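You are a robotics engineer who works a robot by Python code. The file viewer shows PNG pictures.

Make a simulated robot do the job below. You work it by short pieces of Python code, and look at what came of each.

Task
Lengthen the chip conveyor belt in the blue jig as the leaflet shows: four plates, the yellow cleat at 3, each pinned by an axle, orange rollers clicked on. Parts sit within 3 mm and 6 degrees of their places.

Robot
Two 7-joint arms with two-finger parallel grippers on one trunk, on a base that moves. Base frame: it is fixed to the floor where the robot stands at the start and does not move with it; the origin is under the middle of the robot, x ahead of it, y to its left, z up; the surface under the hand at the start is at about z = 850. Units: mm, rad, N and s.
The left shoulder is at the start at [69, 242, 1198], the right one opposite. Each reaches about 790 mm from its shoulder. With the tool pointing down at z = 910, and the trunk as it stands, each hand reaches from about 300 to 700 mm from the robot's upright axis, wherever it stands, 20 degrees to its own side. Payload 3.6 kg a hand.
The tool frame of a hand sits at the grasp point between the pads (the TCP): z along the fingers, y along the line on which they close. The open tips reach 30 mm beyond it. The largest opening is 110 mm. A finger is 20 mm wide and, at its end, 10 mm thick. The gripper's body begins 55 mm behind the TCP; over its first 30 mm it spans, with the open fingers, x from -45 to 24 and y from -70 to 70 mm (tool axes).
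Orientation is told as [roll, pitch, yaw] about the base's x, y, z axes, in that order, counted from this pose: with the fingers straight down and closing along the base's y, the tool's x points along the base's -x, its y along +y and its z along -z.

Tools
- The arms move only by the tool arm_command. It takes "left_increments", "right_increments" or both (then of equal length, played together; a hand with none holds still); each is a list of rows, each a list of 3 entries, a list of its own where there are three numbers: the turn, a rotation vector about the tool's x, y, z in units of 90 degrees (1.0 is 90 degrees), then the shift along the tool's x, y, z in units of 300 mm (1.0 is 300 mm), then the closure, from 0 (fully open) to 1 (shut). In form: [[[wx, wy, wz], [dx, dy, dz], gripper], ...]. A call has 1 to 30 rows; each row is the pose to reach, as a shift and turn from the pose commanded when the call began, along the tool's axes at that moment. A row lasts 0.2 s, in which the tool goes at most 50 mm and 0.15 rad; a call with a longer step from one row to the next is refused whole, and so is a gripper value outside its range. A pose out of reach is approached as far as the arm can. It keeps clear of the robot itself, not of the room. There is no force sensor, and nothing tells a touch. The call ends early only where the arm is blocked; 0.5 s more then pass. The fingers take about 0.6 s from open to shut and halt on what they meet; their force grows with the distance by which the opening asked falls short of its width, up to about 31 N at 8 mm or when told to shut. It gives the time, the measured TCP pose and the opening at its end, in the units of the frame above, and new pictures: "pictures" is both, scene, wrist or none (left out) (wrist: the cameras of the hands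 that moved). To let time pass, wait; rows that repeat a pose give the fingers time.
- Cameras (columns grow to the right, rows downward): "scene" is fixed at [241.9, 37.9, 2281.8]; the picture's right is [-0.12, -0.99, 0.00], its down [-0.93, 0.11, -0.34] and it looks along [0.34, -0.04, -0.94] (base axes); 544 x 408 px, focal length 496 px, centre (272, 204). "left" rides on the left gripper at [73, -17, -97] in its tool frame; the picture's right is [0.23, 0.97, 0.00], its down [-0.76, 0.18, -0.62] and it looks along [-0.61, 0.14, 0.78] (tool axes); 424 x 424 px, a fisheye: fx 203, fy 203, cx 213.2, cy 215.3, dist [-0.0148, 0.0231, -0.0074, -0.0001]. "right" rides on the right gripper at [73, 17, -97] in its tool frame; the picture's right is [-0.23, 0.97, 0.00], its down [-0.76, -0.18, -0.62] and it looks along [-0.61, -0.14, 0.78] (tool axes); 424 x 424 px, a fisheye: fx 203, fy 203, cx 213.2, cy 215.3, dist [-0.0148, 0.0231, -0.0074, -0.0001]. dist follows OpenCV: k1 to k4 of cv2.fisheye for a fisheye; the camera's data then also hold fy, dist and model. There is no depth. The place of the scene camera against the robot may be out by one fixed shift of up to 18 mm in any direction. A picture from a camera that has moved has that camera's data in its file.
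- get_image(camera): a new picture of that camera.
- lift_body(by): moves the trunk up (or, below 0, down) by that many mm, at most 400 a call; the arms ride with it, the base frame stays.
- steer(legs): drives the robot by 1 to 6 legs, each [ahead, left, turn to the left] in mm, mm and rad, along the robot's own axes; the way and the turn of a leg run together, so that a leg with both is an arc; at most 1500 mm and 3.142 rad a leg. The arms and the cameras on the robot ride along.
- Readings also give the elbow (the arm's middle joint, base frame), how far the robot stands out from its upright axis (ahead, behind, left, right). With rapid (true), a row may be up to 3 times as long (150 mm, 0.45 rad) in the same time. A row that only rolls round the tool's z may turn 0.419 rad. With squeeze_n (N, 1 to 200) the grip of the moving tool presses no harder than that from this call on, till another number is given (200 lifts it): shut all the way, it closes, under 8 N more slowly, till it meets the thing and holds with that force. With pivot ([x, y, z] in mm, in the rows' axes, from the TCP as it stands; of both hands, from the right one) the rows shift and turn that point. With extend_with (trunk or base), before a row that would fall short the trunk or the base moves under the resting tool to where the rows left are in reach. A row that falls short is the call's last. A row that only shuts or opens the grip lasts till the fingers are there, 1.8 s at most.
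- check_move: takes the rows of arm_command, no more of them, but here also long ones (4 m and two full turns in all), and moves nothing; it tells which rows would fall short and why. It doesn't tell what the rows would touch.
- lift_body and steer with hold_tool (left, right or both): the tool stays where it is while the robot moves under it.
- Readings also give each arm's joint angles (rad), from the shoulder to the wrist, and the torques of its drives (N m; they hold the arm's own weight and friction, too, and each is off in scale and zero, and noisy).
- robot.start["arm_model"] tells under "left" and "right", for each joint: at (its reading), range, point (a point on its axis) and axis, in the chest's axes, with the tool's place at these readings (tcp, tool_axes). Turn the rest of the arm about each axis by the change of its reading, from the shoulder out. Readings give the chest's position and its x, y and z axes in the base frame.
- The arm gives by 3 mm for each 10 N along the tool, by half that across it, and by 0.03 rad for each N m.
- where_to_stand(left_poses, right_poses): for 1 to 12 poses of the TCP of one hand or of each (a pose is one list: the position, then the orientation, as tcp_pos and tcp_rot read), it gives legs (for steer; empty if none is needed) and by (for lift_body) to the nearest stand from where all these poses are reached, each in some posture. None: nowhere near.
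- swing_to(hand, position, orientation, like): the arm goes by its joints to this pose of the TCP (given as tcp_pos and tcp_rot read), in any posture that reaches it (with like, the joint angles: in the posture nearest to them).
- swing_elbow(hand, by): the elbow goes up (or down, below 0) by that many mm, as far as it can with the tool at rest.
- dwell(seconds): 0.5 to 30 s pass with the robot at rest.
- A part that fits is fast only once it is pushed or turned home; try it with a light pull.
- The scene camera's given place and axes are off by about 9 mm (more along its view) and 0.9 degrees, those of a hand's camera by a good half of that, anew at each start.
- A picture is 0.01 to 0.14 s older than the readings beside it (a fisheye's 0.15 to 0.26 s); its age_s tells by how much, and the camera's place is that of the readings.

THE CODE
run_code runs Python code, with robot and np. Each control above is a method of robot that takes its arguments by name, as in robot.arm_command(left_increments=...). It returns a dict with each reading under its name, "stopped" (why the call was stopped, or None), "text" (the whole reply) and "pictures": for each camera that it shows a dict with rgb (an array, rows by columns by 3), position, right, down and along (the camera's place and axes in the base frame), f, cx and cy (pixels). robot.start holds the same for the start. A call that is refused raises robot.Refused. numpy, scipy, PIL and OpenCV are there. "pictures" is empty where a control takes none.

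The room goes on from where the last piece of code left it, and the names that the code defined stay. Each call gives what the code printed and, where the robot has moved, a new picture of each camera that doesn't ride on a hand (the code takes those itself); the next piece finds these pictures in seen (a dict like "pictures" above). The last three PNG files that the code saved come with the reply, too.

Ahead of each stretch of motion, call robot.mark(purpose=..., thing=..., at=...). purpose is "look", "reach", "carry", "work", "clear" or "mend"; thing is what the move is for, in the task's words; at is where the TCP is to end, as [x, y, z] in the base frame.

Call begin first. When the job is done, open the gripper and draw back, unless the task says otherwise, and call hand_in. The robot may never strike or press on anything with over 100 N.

Request:
begin()

```text
The code runs in /workdir/runs/start0.
time_s: 0.0
left_tcp_pos: [455.1, 139.3, 1229.7]
left_tcp_rot: [0.0, 0.0, 0.0]
left_grip_width: 109.8
left_joint angles: [2.337, 0.541, -1.716, 1.618, 2.861, -2.145, 1.827]
left_joint torques: [13.23, -0.87, 5.48, -2.88, 0.11, 0.01, -0.05]
left_elbow: [298.0, 376.6, 1359.6]
right_tcp_pos: [455.4, -251.1, 1162.3]
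right_tcp_rot: [-0.001, 0.0, -0.001]
right_grip_width: 110.2
right_joint angles: [2.194, 0.881, -1.712, 1.819, -1.953, 2.138, -2.937]
right_joint torques: [17.2, -2.65, 7.89, -2.87, -0.02, 0.09, -0.03]
right_elbow: [263.5, -463.0, 1299.8]
trunk travel left (down, up): [-314.0, 449.0]
robot x, y, heading: [1.6, 1.5, 0.003]
stands out: [509.0, 270.0, 446.0, 533.0]
chest position: [49.2, 0.3, 1200.2]
chest axes: [[0.9907, 0.0, -0.136], [0.0, 1.0, 0.0001], [0.136, -0.0001, 0.9907]]
at 0 s; pictures: scene
```

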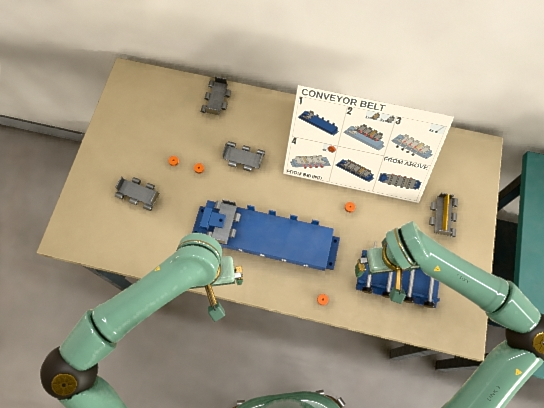

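```python
from PIL import Image
import cv2, json
print(robot.start.keys())
print(robot.start['arm_model'])
P={}
for c in ['scene','left','right']:
    r=robot.get_image(camera=c)
    print(r['text'])
    P[c]=r['pictures'][c]
    print({k:v for k,v in P[c].items() if k!='rgb'})
def save(p,name,scale=2,box=None):
    im=Image.fromarray(p['rgb'] if isinstance(p,dict) else p)
    if box: im=im.crop(box)
    im=im.resize((int(im.width*scale),int(im.height*scale)),Image.LANCZOS)
    im.save(name)
save(P['scene'],'s.png',3,(20,40,544,370));save(P['left'],'l.png',2.5);save(P['right'],'r.png',2.5)
```

```text
dict_keys(['stopped', 'text', 'time_s', 'left_tcp_pos', 'left_tcp_rot', 'left_grip_width', 'left_joint angles', 'left_joint torques', 'left_elbow', 'right_tcp_pos', 'right_tcp_rot', 'right_grip_width', 'right_joint angles', 'right_joint torques', 'right_elbow', 'trunk travel left (down, up)', 'robot x, y, heading', 'stands out', 'chest position', 'chest axes', 'pictures', 'arm_model'])
{'left': {'at': [2.3363, 0.54018, -1.71636, 1.61862, 2.8599, -2.14518, 1.82701], 'range': [[-1.15192, 2.96706], [-0.40143, 2.56563], [-2.56563, 2.56563], [0.03491, 2.51327], [-2.86234, 2.86234], [-2.86234, 2.86234], [-3.00197, 3.00197]], 'point': [[19.3, 173.7, 0.2], [19.3, 241.8, 0.2], [77.2, 289.9, 55.8], [225.8, 377.5, 192.9], [284.8, 311.0, 230.8], [370.4, 140.2, 273.8], [377.9, 140.1, 219.3]], 'axis': [[0.0, -1.0, 0.0001], [-0.6932, 0.0, 0.7207], [-0.6181, -0.5144, -0.5945], [0.6321, 0.1244, -0.7648], [-0.4373, 0.8721, -0.2196], [-0.8985, 0.2188, 0.3806], [-0.137, 0.0004, 0.9906]], 'slides': [False, False, False, False, False, False, False], 'tcp': [396.4, 140.1, 85.6], 'tool_axes': [[-0.9906, -0.001, -0.137], [-0.0009, 1.0, -0.0006], [0.137, -0.0004, -0.9906]]}, 'right': {'at': [2.1937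, 0.88052, -1.71164, 1.81881, -1.9525, 2.13855, -2.93721], 'range': [[-1.15192, 2.96706], [-0.40143, 2.56563], [-2.56563, 2.56563], [0.03491, 2.51327], [-2.86234, 2.86234], [-2.86234, 2.86234], [-3.00197, 3.00197]], 'point': [[19.3, -173.6, 0.2], [19.3, -241.6, 0.2], [67.7, -313.8, 35.0], [201.1, -463.8, 125.9], [271.7, -407.3, 160.0], [380.1, -250.6, 205.1], [387.6, -250.6, 150.6]], 'axis': [[0.0, -1.0, 0.0001], [0.5838, -0.0001, -0.8119], [0.517, -0.7711, 0.3718], [-0.4901, 0.0894, 0.867], [0.5534, 0.8005, 0.2303], [-0.1063, 0.8478, -0.5196], [0.1359, -0.0002, -0.9907]], 'slides': [False, False, False, False, False, False, False], 'tcp': [405.9, -250.6, 16.8], 'tool_axes': [[-0.9907, -0.0002, -0.1359], [-0.0002, 1.0, -0.0002], [0.1359, -0.0002, -0.9907]]}}
taken
{'position': array([ 241.9,   37.9, 2281.8]), 'right': array([-0.1215, -0.9926,  0.    ]), 'down': array([-0.9335,  0.1142, -0.34  ]), 'along': array([ 0.3375, -0.0413, -0.9404]), 'f': 496.1, 'cx': 272.0, 'cy': 204.0, 'age_s': 0.02}
taken
{'position': array([ 381.3,  123.6, 1326.9]), 'right': array([-0.229 ,  0.9734, -0.0011]), 'down': array([0.7603, 0.1795, 0.6242]), 'along': array([ 0.6077,  0.142 , -0.7813]), 'f': 203.0, 'cx': 213.2, 'cy': 215.3, 'fy': 203.0, 'dist': array([-0.0148,  0.0231, -0.0074, -0.0001]), 'model': 'fisheye', 'age_s': 0.214}
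taken
{'position': array([ 382.1, -232.7, 1258.3]), 'right': array([ 0.2275,  0.9738, -0.001 ]), 'down': array([ 0.7627, -0.1776,  0.6219]), 'along': array([ 0.6054, -0.1422, -0.7831]), 'f': 203.0, 'cx': 213.2, 'cy': 215.3, 'fy': 203.0, 'dist': array([-0.0148,  0.0231, -0.0074, -0.0001]), 'model': 'fisheye', 'age_s': 0.203}
at 0 s; pictures: s.png, l.png, r.png
```

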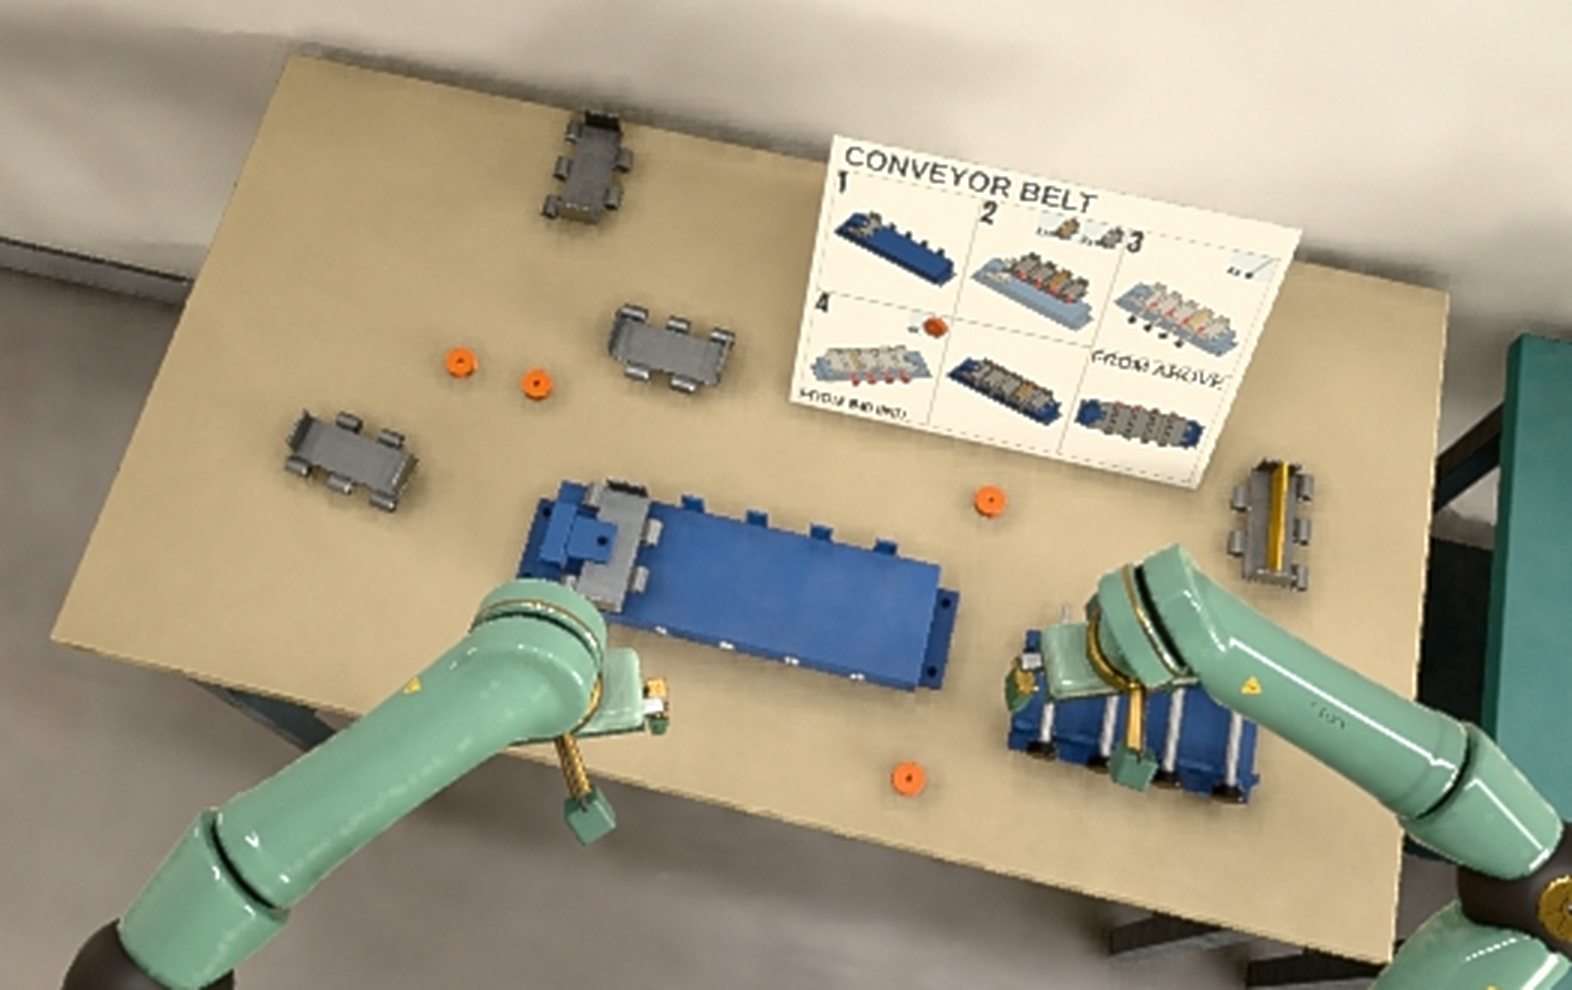

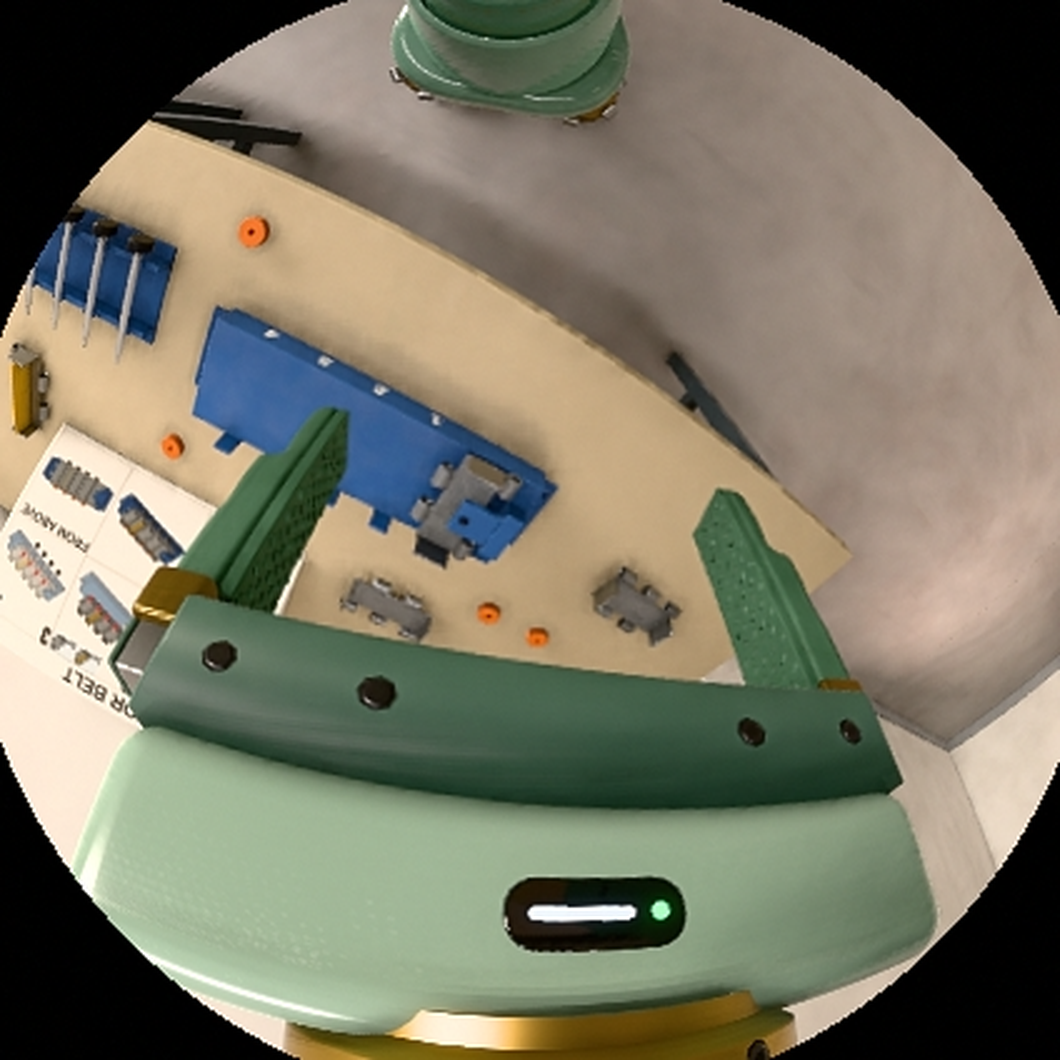

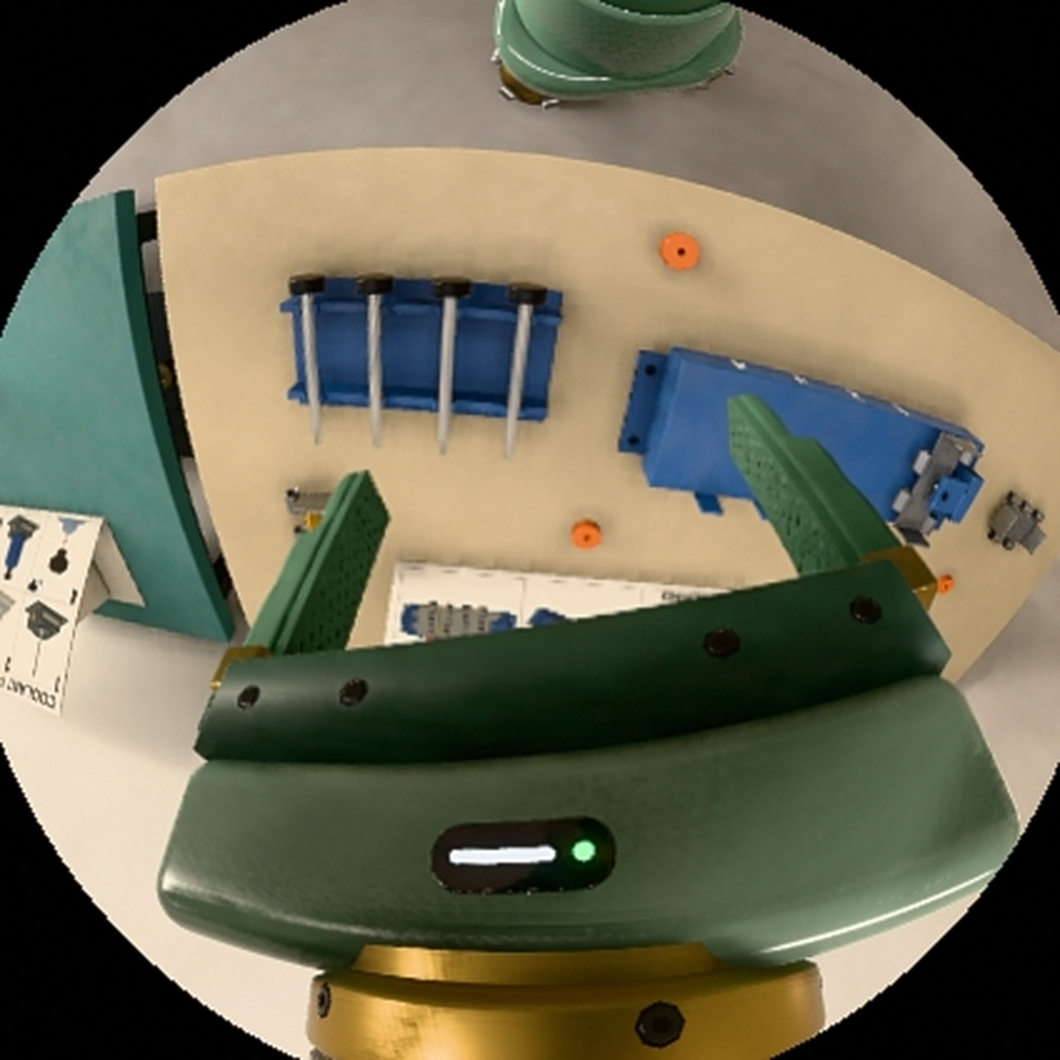

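```python
def avg(c,n=6):
    acc=None
    for i in range(n):
        p=robot.get_image(camera=c)['pictures'][c]
        acc=p['rgb'].astype(float) if acc is None else acc+p['rgb']
    p=dict(p); p['rgb']=np.clip(acc/n+0.5,0,255).astype(np.uint8)
    return p
S0=avg('scene',12);L0=avg('left',8);R0=avg('right',8)
def proj(p,X):
    X=np.asarray(X,float); d=X-p['position']
    x=d@p['right'];y=d@p['down'];z=d@p['along']
    if p.get('model')=='fisheye':
        r=np.hypot(x,y); th=np.arctan2(r,z); k=p['dist']
        td=th*(1+k[0]*th**2+k[1]*th**4+k[2]*th**6+k[3]*th**8)
        s=td/np.maximum(r,1e-9)
        return np.stack([p['cx']+p['f']*x*s,p['cy']+p['fy']*y*s],-1)
    return np.stack([p['cx']+p['f']*x/z,p['cy']+p['f']*y/z],-1)
def ray(p,uv):
    uv=np.asarray(uv,float)
    x=(uv[...,0]-p['cx'])/p['f'];y=(uv[...,1]-p['cy'])/p['f']
    if p.get('model')=='fisheye':
        td=np.hypot(x,y);th=td.copy();k=p['dist']
        for i in range(20):
            th=td/(1+k[0]*th**2+k[1]*th**4+k[2]*th**6+k[3]*th**8)
        s=np.sin(th)/np.maximum(td,1e-9)
        v=np.stack([x*s,y*s,np.cos(th)],-1)
    else:
        v=np.stack([x,y,np.ones_like(x)],-1); v/=np.linalg.norm(v,axis=-1,keepdims=True)
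    return v@np.stack([p['right'],p['down'],p['along']])
def onz(p,uv,z):
    d=ray(p,uv); t=(z-p['position'][2])/d[...,2]
    return p['position']+d*t[...,None]
def tri(obs):
    A=np.zeros((3,3));b=np.zeros(3)
    for p,uv in obs:
        d=ray(p,uv);M=np.eye(3)-np.outer(d,d);A+=M;b+=M@p['position']
    X=np.linalg.solve(A,b)
    return X,[np.round(proj(p,X)-np.array(uv),1) for p,uv in obs]
src=np.float32([[20+834/3,40+135/3],[20+1302/3,40+230/3],[20+1196/3,40+489/3],[20+790/3,40+401/3]])-0.5
dst=np.float32([[0,0],[1500,0],[1500,1060],[0,1060]])
H=cv2.getPerspectiveTransform(src,dst)
w=cv2.warpPerspective(S0['rgb'],H,(1500,1060),flags=cv2.INTER_LANCZOS4)
Image.fromarray(w).save('leaf.png')
save(S0,'s2.png',8,(180,185,350,285))
save(L0,'l2.png',7,(60,100,240,250))
```

```text
at 0 s; pictures: leaf.png, s2.png, l2.png
```

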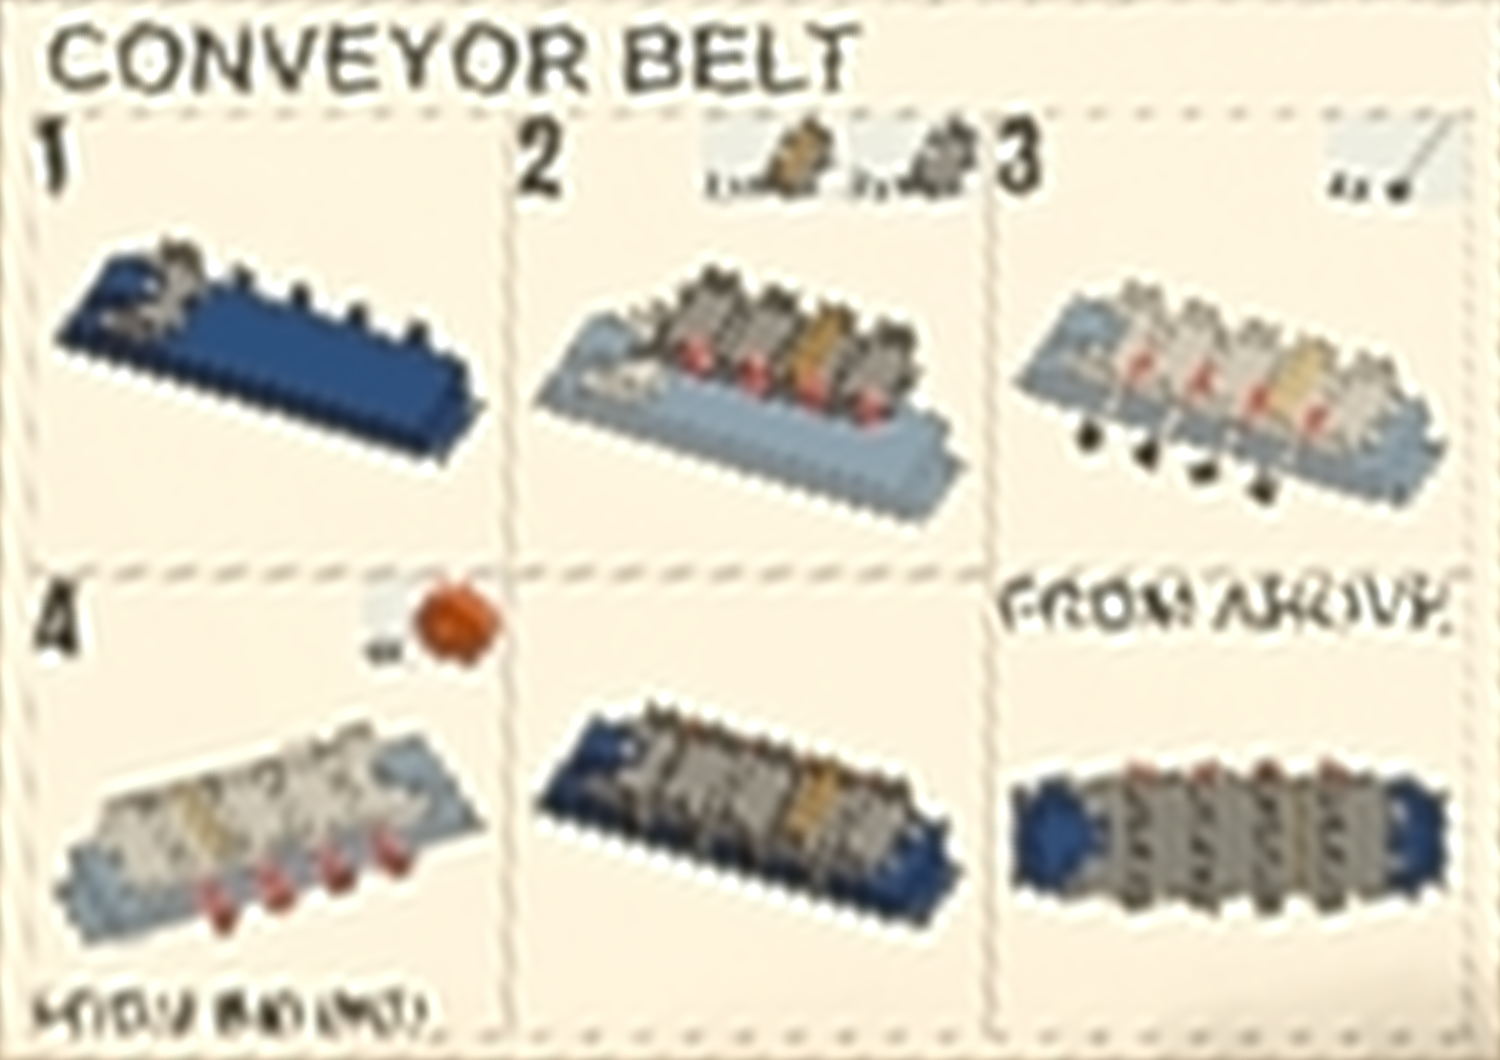

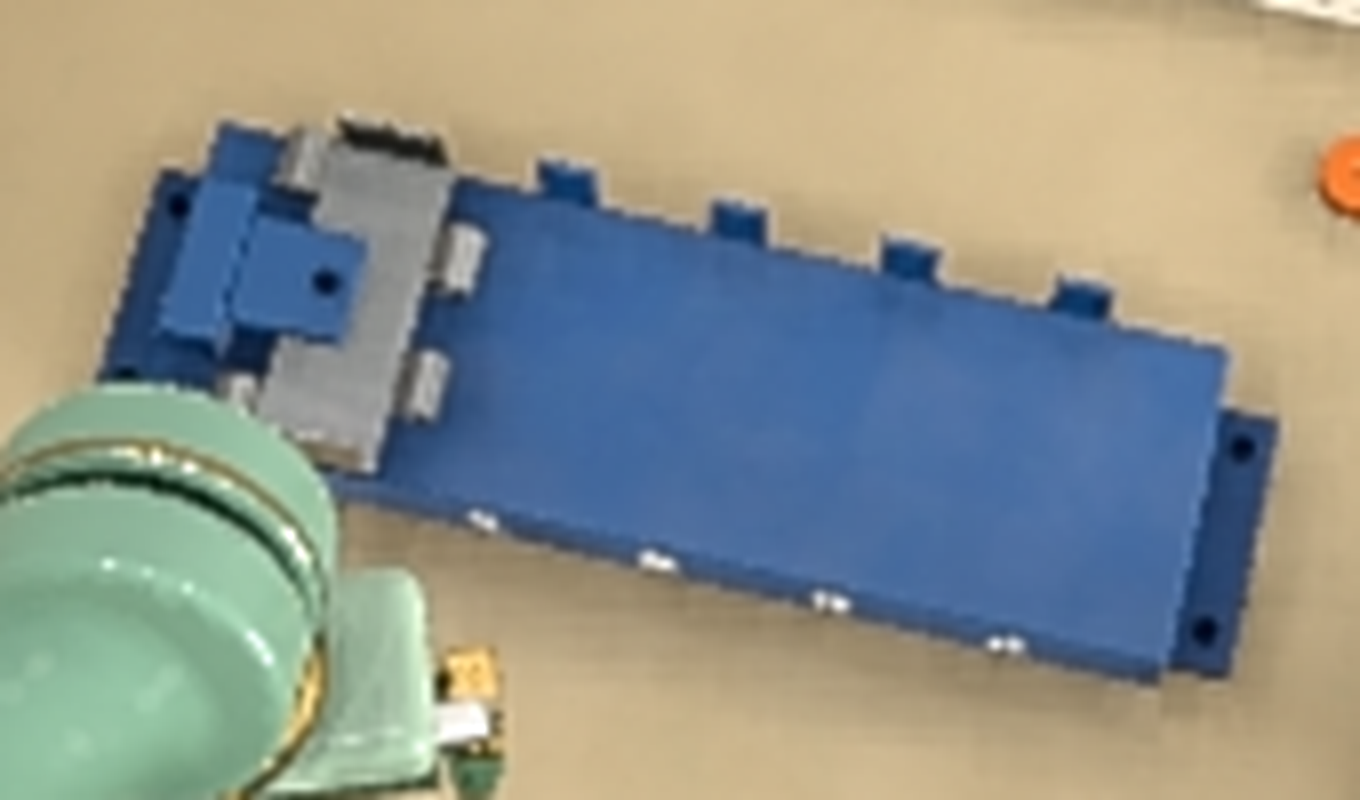

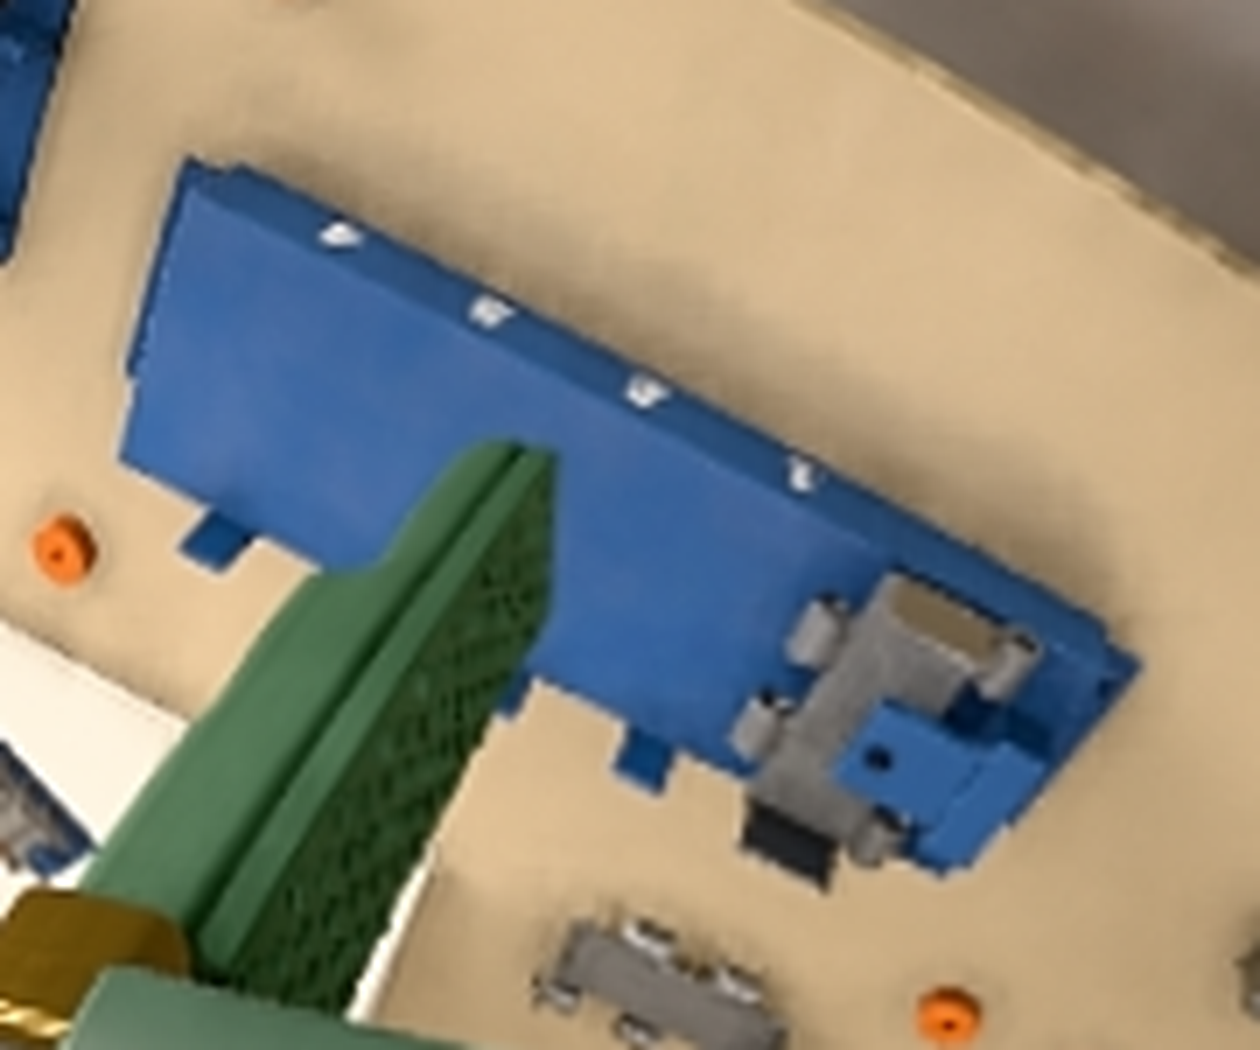

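```python
from PIL import ImageDraw
def ortho(p,z,xr,yr,s=2.0,grid=50,name=None):
    # image: up = +x, right = -y
    H=int((xr[1]-xr[0])*s);W=int((yr[1]-yr[0])*s)
    v,u=np.mgrid[0:H,0:W]
    X=np.stack([xr[1]-(v+.5)/s,yr[1]-(u+.5)/s,np.full(u.shape,float(z))],-1)
    uv=proj(p,X).astype(np.float32)
    im=cv2.remap(p['rgb'],uv[...,0],uv[...,1],cv2.INTER_CUBIC)
    im=Image.fromarray(im);d=ImageDraw.Draw(im,'RGBA')
    if grid:
        for x in np.arange(np.ceil(xr[0]/grid)*grid,xr[1],grid):
            d.line([(0,(xr[1]-x)*s),(W,(xr[1]-x)*s)],fill=(255,255,255,70));d.text((2,(xr[1]-x)*s),str(int(x)),fill=(255,0,0,255))
        for y in np.arange(np.ceil(yr[0]/grid)*grid,yr[1],grid):
            d.line([((yr[1]-y)*s,0),((yr[1]-y)*s,H)],fill=(255,255,255,70));d.text(((yr[1]-y)*s+2,2),str(int(y)),fill=(255,0,0,255))
    if name: im.save(name)
    return im
ortho(S0,850,(300,1150),(-700,600),1.2,name='a.png')
ortho(L0,850,(300,1150),(-700,600),1.2,name='b.png')
ortho(R0,850,(300,1150),(-700,600),1.2,name='c.png')
```

```text
at 0 s; pictures: a.png, b.png, c.png
```

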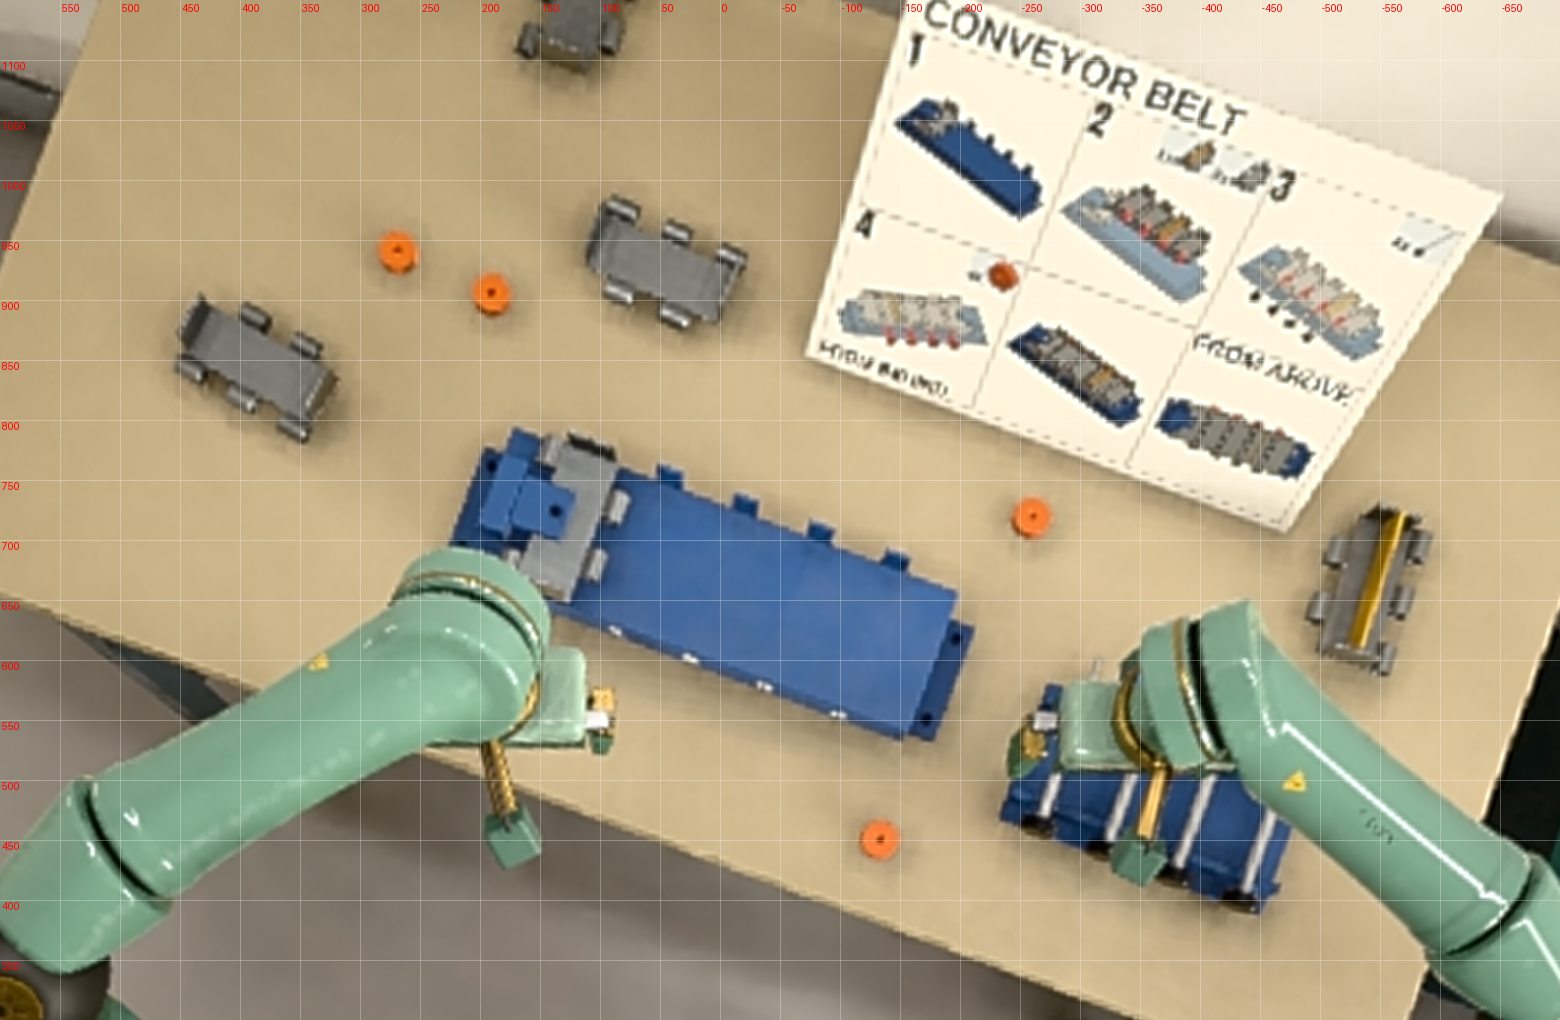

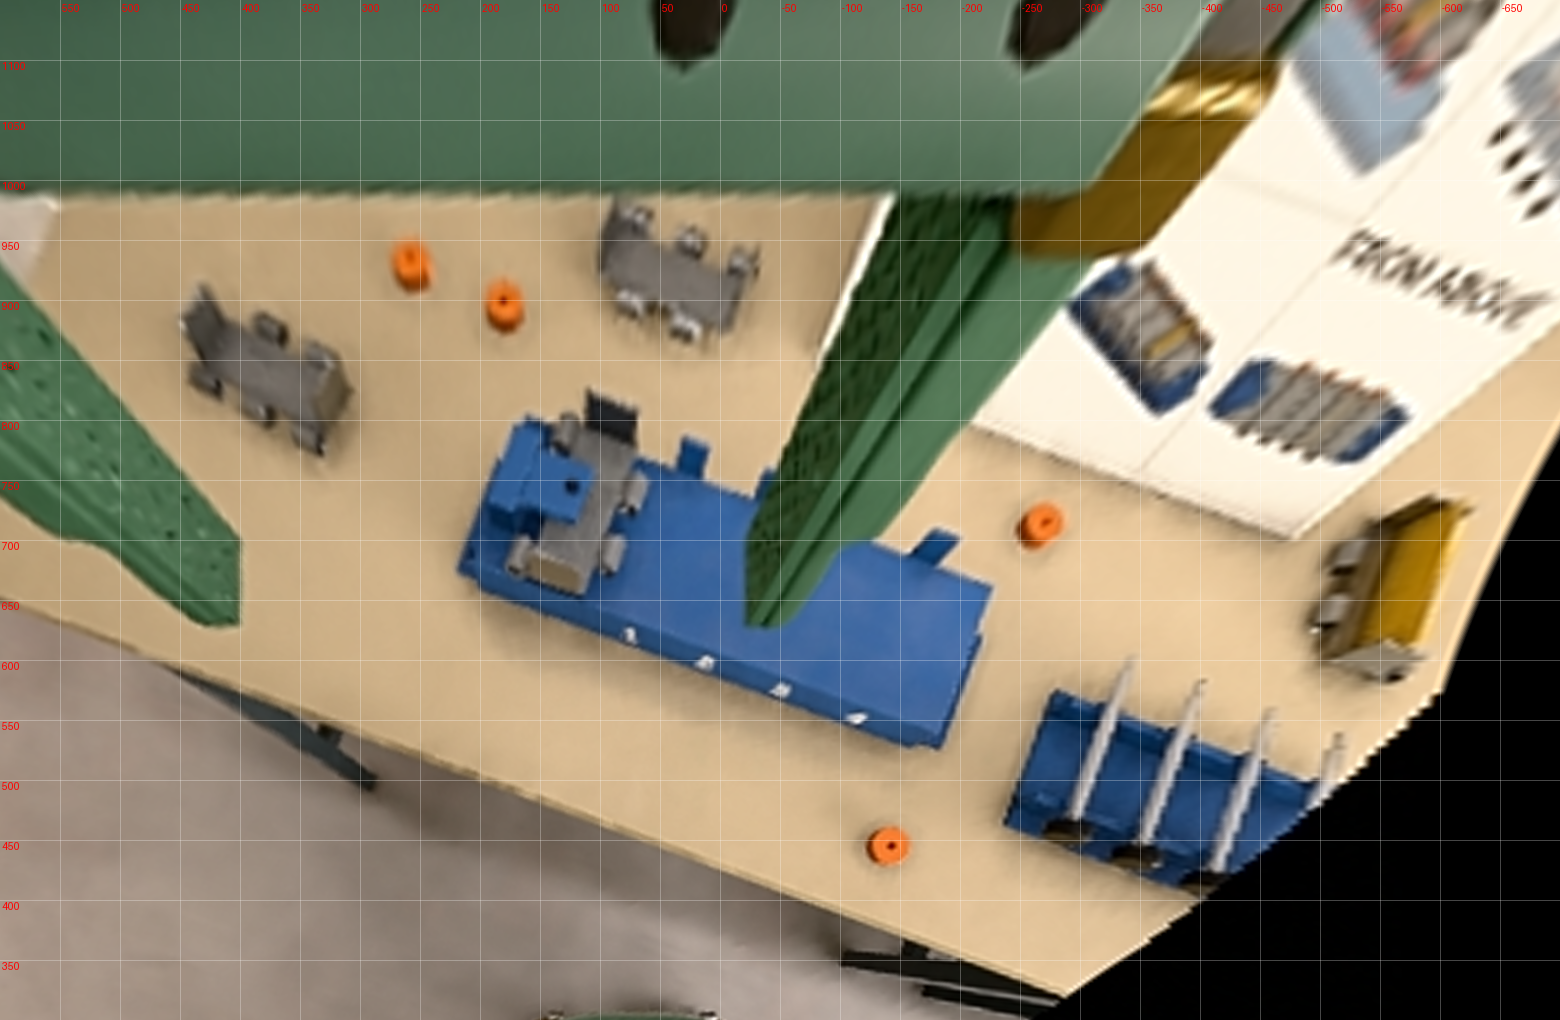

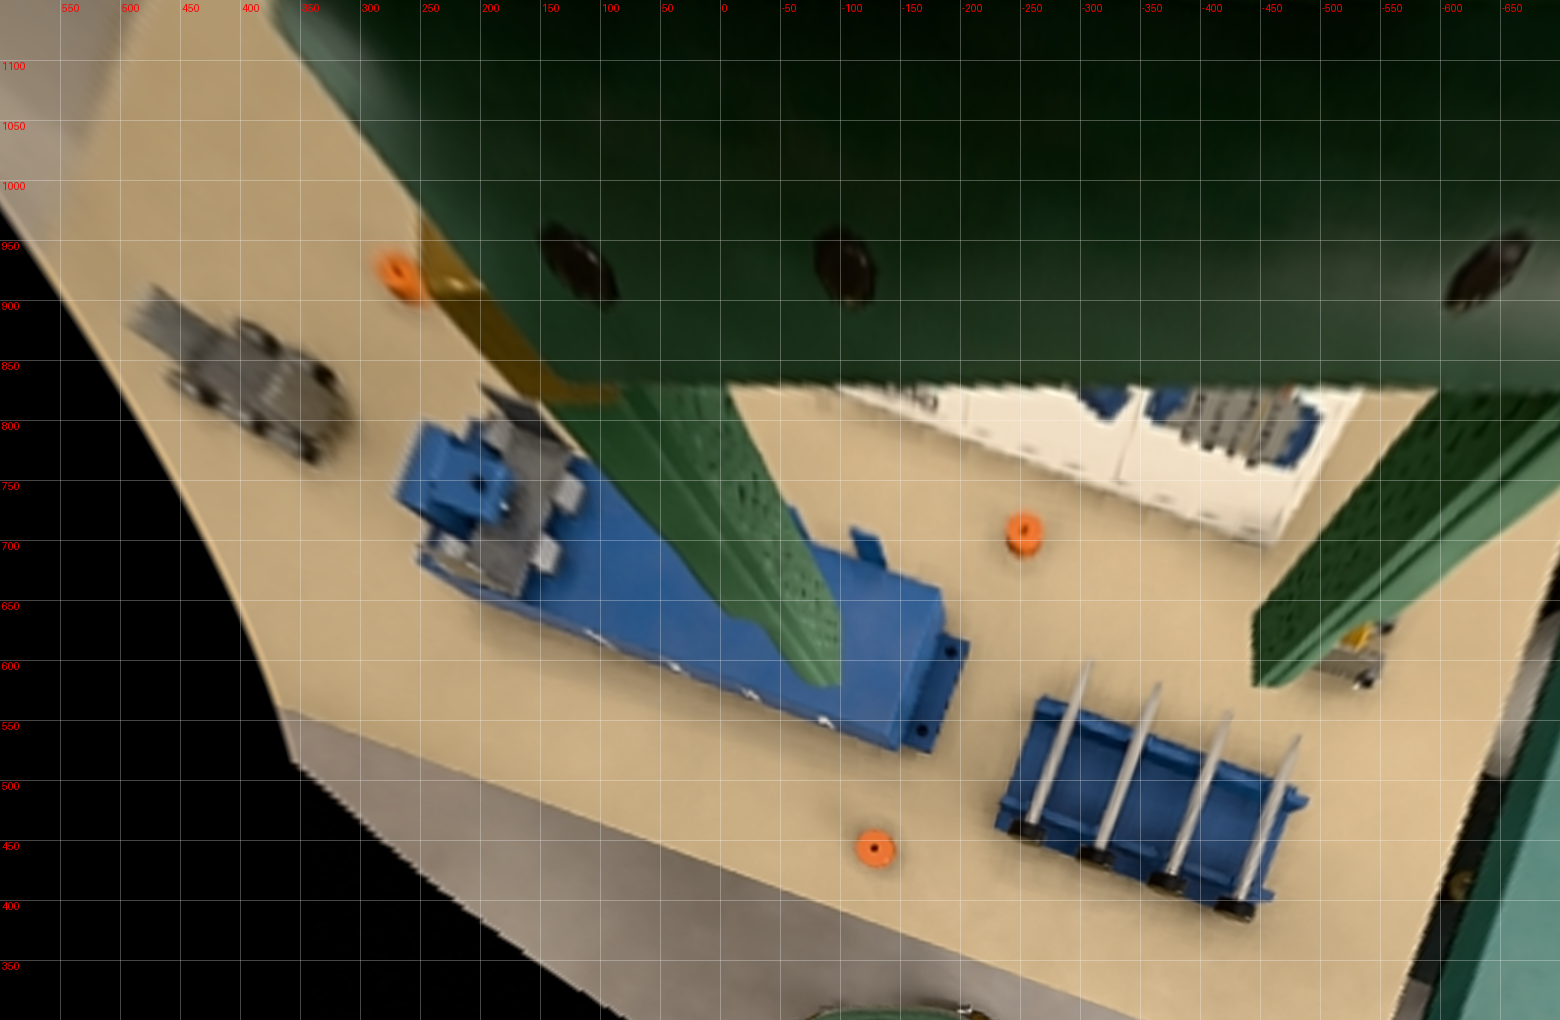

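```python
from scipy.spatial.transform import Rotation as Rot
R0t=np.diag([-1.,1,-1])
def rpy2R(r): return Rot.from_euler('xyz',r).as_matrix()@R0t
def R2rpy(R): return Rot.from_matrix(R@R0t.T).as_euler('xyz')
A0=np.radians(-20.3)
def T2B(u,v,z): return np.array([u*np.cos(A0)-v*np.sin(A0),u*np.sin(A0)+v*np.cos(A0),z])
def B2T(X): 
    X=np.asarray(X,float);return np.stack([X[...,0]*np.cos(A0)+X[...,1]*np.sin(A0),-X[...,0]*np.sin(A0)+X[...,1]*np.cos(A0),X[...,2]],-1)
def pose(u,v,z,yaw,pitch=0): return list(T2B(u,v,z))+[0,np.radians(pitch),A0+np.radians(yaw)]
def wts(**k):
    r=robot.where_to_stand(**k);print(r['text']);return r
r=wts(left_poses=[pose(980,506,890,-90)]);print(r.keys())
wts(left_poses=[pose(980,506,890,90)])
wts(left_poses=[pose(980,506,890,-90),pose(570,297,930,-90)])
wts(left_poses=[pose(860,410,890,0),pose(570,297,930,90)])
wts(left_poses=[pose(860,300,890,0),pose(570,297,930,90)])
wts(left_poses=[pose(664,590,890,0),pose(570,297,930,-90)])
wts(left_poses=[pose(720,297,930,0,45)])
wts(left_poses=[pose(785,564,880,0,-45),pose(720,297,930,0,45)])
print(B2T([[1150,120,850],[845,380,850],[930,40,850],[655,-540,850],[430,0,850],[655,600,850]]))
```

```text
legs: [[375.0, 150.0, 0.0], [0.0, 0.0, -1.047]]
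by: 0.0
dict_keys(['stopped', 'text', 'legs', 'by', 'pictures'])
legs: [[375.0, 150.0, 0.0], [0.0, 0.0, -1.047]]
by: 0.0
legs: [[450.0, 375.0, 0.0], [0.0, 0.0, -1.571]]
by: 0.0
legs: [[375.0, 150.0, 0.0], [0.0, 0.0, -0.524]]
by: 0.0
legs: [[150.0, 0.0, 0.0], [0.0, 0.0, -1.047]]
by: -200.0
legs: [[300.0, 0.0, 0.0]]
by: 0.0
legs: [[300.0, -75.0, 0.0], [0.0, 0.0, -0.524]]
by: 0.0
legs: [[300.0, -75.0, 0.0], [0.0, 0.0, -0.524]]
by: 0.0
[[1036.93999661  511.52267146  850.        ]
 [ 660.68060215  649.55842073  850.        ]
 [ 858.35928313  360.16571335  850.        ]
 [ 801.66250402 -279.21717291  850.        ]
 [ 403.29224188  149.18233018  850.        ]
 [ 406.15586123  789.97621255  850.        ]]
at 0 s; pictures: scene
```

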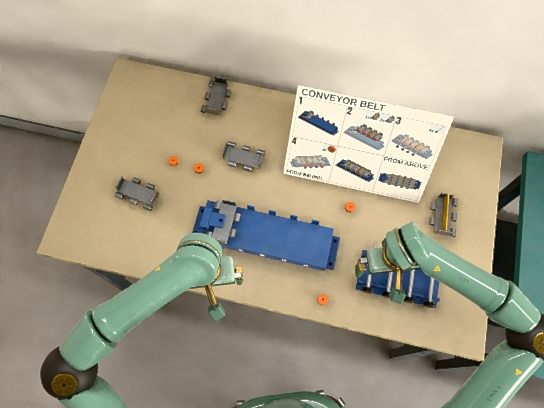

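```python
a=Image.fromarray(L0['rgb']).crop((140,0,280,70)).resize((1120,560),Image.LANCZOS)
b=Image.fromarray(R0['rgb']).crop((180,0,320,70)).resize((1120,560),Image.LANCZOS)
im=Image.new('RGB',(1120,1120));im.paste(a,(0,0));im.paste(b,(0,560));im.save('a.png')
# draw circles
for p,nm,box in [(L0,'b.png',(140,0,280,70)),(S0,'c.png',(220,360,380,408))]:
    im=Image.fromarray(p['rgb']).crop(box);im=im.resize((im.width*8,im.height*8),Image.LANCZOS);d=ImageDraw.Draw(im)
    t=np.linspace(-2,2,80)
    for r,z,c in [(270,50,'red'),(240,200,'yellow'),(200,300,'blue'),(150,500,'white')]:
        q=(proj(p,np.stack([r*np.cos(t),r*np.sin(t),t*0+z],-1))+.5-box[:2])*8
        d.line([tuple(x) for x in q],fill=c)
    im.save(nm)
AM=robot.start['arm_model']
def fk(h,q):
    m=AM[h];R=np.eye(3);t=np.zeros(3);pts=[];axs=[]
    for i in range(7):
        a=np.array(m['axis'][i]);a/=np.linalg.norm(a);p=np.array(m['point'][i])
        pts.append(R@p+t);axs.append(R@a)
        Ri=Rot.from_rotvec(a*(q[i]-m['at'][i])).as_matrix()
        t=t+R@(p-Ri@p);R=R@Ri
    return R@np.array(m['tcp'])+t,R@np.array(m['tool_axes']).T,np.array(pts),np.array(axs)
print(fk('left',np.zeros(7))); print(fk('right',np.zeros(7)))
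for u in [700,750,800,850,900,950]:
    print(u);wts(left_poses=[[u,242,890,0,0,0]])
```

```text
(array([  19.55704037,  241.73496685, -789.73276039]), array([[-1.00002912e+00,  9.54065997e-05,  3.47833429e-04],
       [ 6.91330234e-05,  1.00000058e+00,  2.41769224e-05],
       [-3.48231892e-04, -4.68485335e-05, -1.00002870e+00]]), array([[ 1.93000000e+01,  1.73700000e+02,  2.00000000e-01],
       [ 1.93049102e+01,  2.41799999e+02,  1.88471349e-01],
       [ 1.92813943e+01,  2.41751827e+02, -9.33923874e+01],
       [ 4.85346708e+01,  2.41765436e+02, -3.11787387e+02],
       [ 1.93470077e+01,  2.41728042e+02, -4.03916312e+02],
       [ 1.93968926e+01,  2.41692512e+02, -5.99745310e+02],
       [ 1.95008359e+01,  2.41677726e+02, -6.54758935e+02]]), array([[ 0.00000000e+00, -9.99999995e-01,  9.99999995e-05],
       [ 9.99999897e-01, -7.20276318e-05,  4.47202968e-04],
       [-4.36428247e-04,  6.70441887e-05,  9.99999903e-01],
       [-8.32809566e-05, -9.99999995e-01,  4.82381287e-05],
       [-3.89476019e-04,  2.62801067e-05,  9.99999924e-01],
       [-2.26554951e-04, -8.65932403e-01,  5.00160996e-01],
       [-3.47823426e-04, -2.41762271e-05,  9.99999939e-01]]))
(array([  19.70596408, -241.67106186, -789.84689181]), array([[-9.99977533e-01, -4.29144688e-05,  5.23068043e-04],
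       [-1.76451947e-05,  1.00000003e+00, -1.27830360e-04],
       [-5.23105792e-04, -9.88150327e-05, -9.99977525e-01]]), array([[ 1.93000000e+01, -1.73600000e+02,  2.00000000e-01],
       [ 1.92944771e+01, -2.41599999e+02,  2.10767092e-01],
       [ 1.93319087e+01, -2.41623106e+02, -9.34184915e+01],
       [ 4.86324082e+01, -2.41666796e+02, -3.11821442e+02],
       [ 1.95520607e+01, -2.41690013e+02, -4.03983000e+02],
       [ 1.96855957e+01, -2.41667826e+02, -5.99787601e+02],
       [ 1.96889307e+01, -2.41680818e+02, -6.54801234e+02]]), array([[ 0.00000000e+00, -9.99999995e-01,  9.99999995e-05],
       [-9.99999877e-01, -1.88595735e-05, -4.96117247e-04],
       [ 4.58832059e-04, -1.33029680e-04, -9.99999886e-01],
       [-2.69149266e-05, -9.99999995e-01,  1.00457322e-04],
       [ 4.87320829e-04, -1.13930633e-04, -9.99999875e-01],
       [ 2.78838943e-04, -8.66002145e-01, -5.00040206e-01],
       [ 5.23079723e-04, -1.27833215e-04, -9.99999855e-01]]))
700
legs: [[75.0, 0.0, 0.0]]
by: -200.0
750
legs: [[225.0, 0.0, 0.0]]
by: 0.0
800
legs: [[225.0, 75.0, 0.0]]
by: -100.0
850
legs: [[225.0, 75.0, 0.0], [0.0, 0.0, -0.262]]
by: -100.0
900
legs: [[300.0, 0.0, 0.0], [0.0, 0.0, -0.262]]
by: 0.0
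950
legs: [[375.0, 75.0, 0.0], [0.0, 0.0, -0.262]]
by: 0.0
at 0 s; pictures: scene, a.png, b.png, c.png
```

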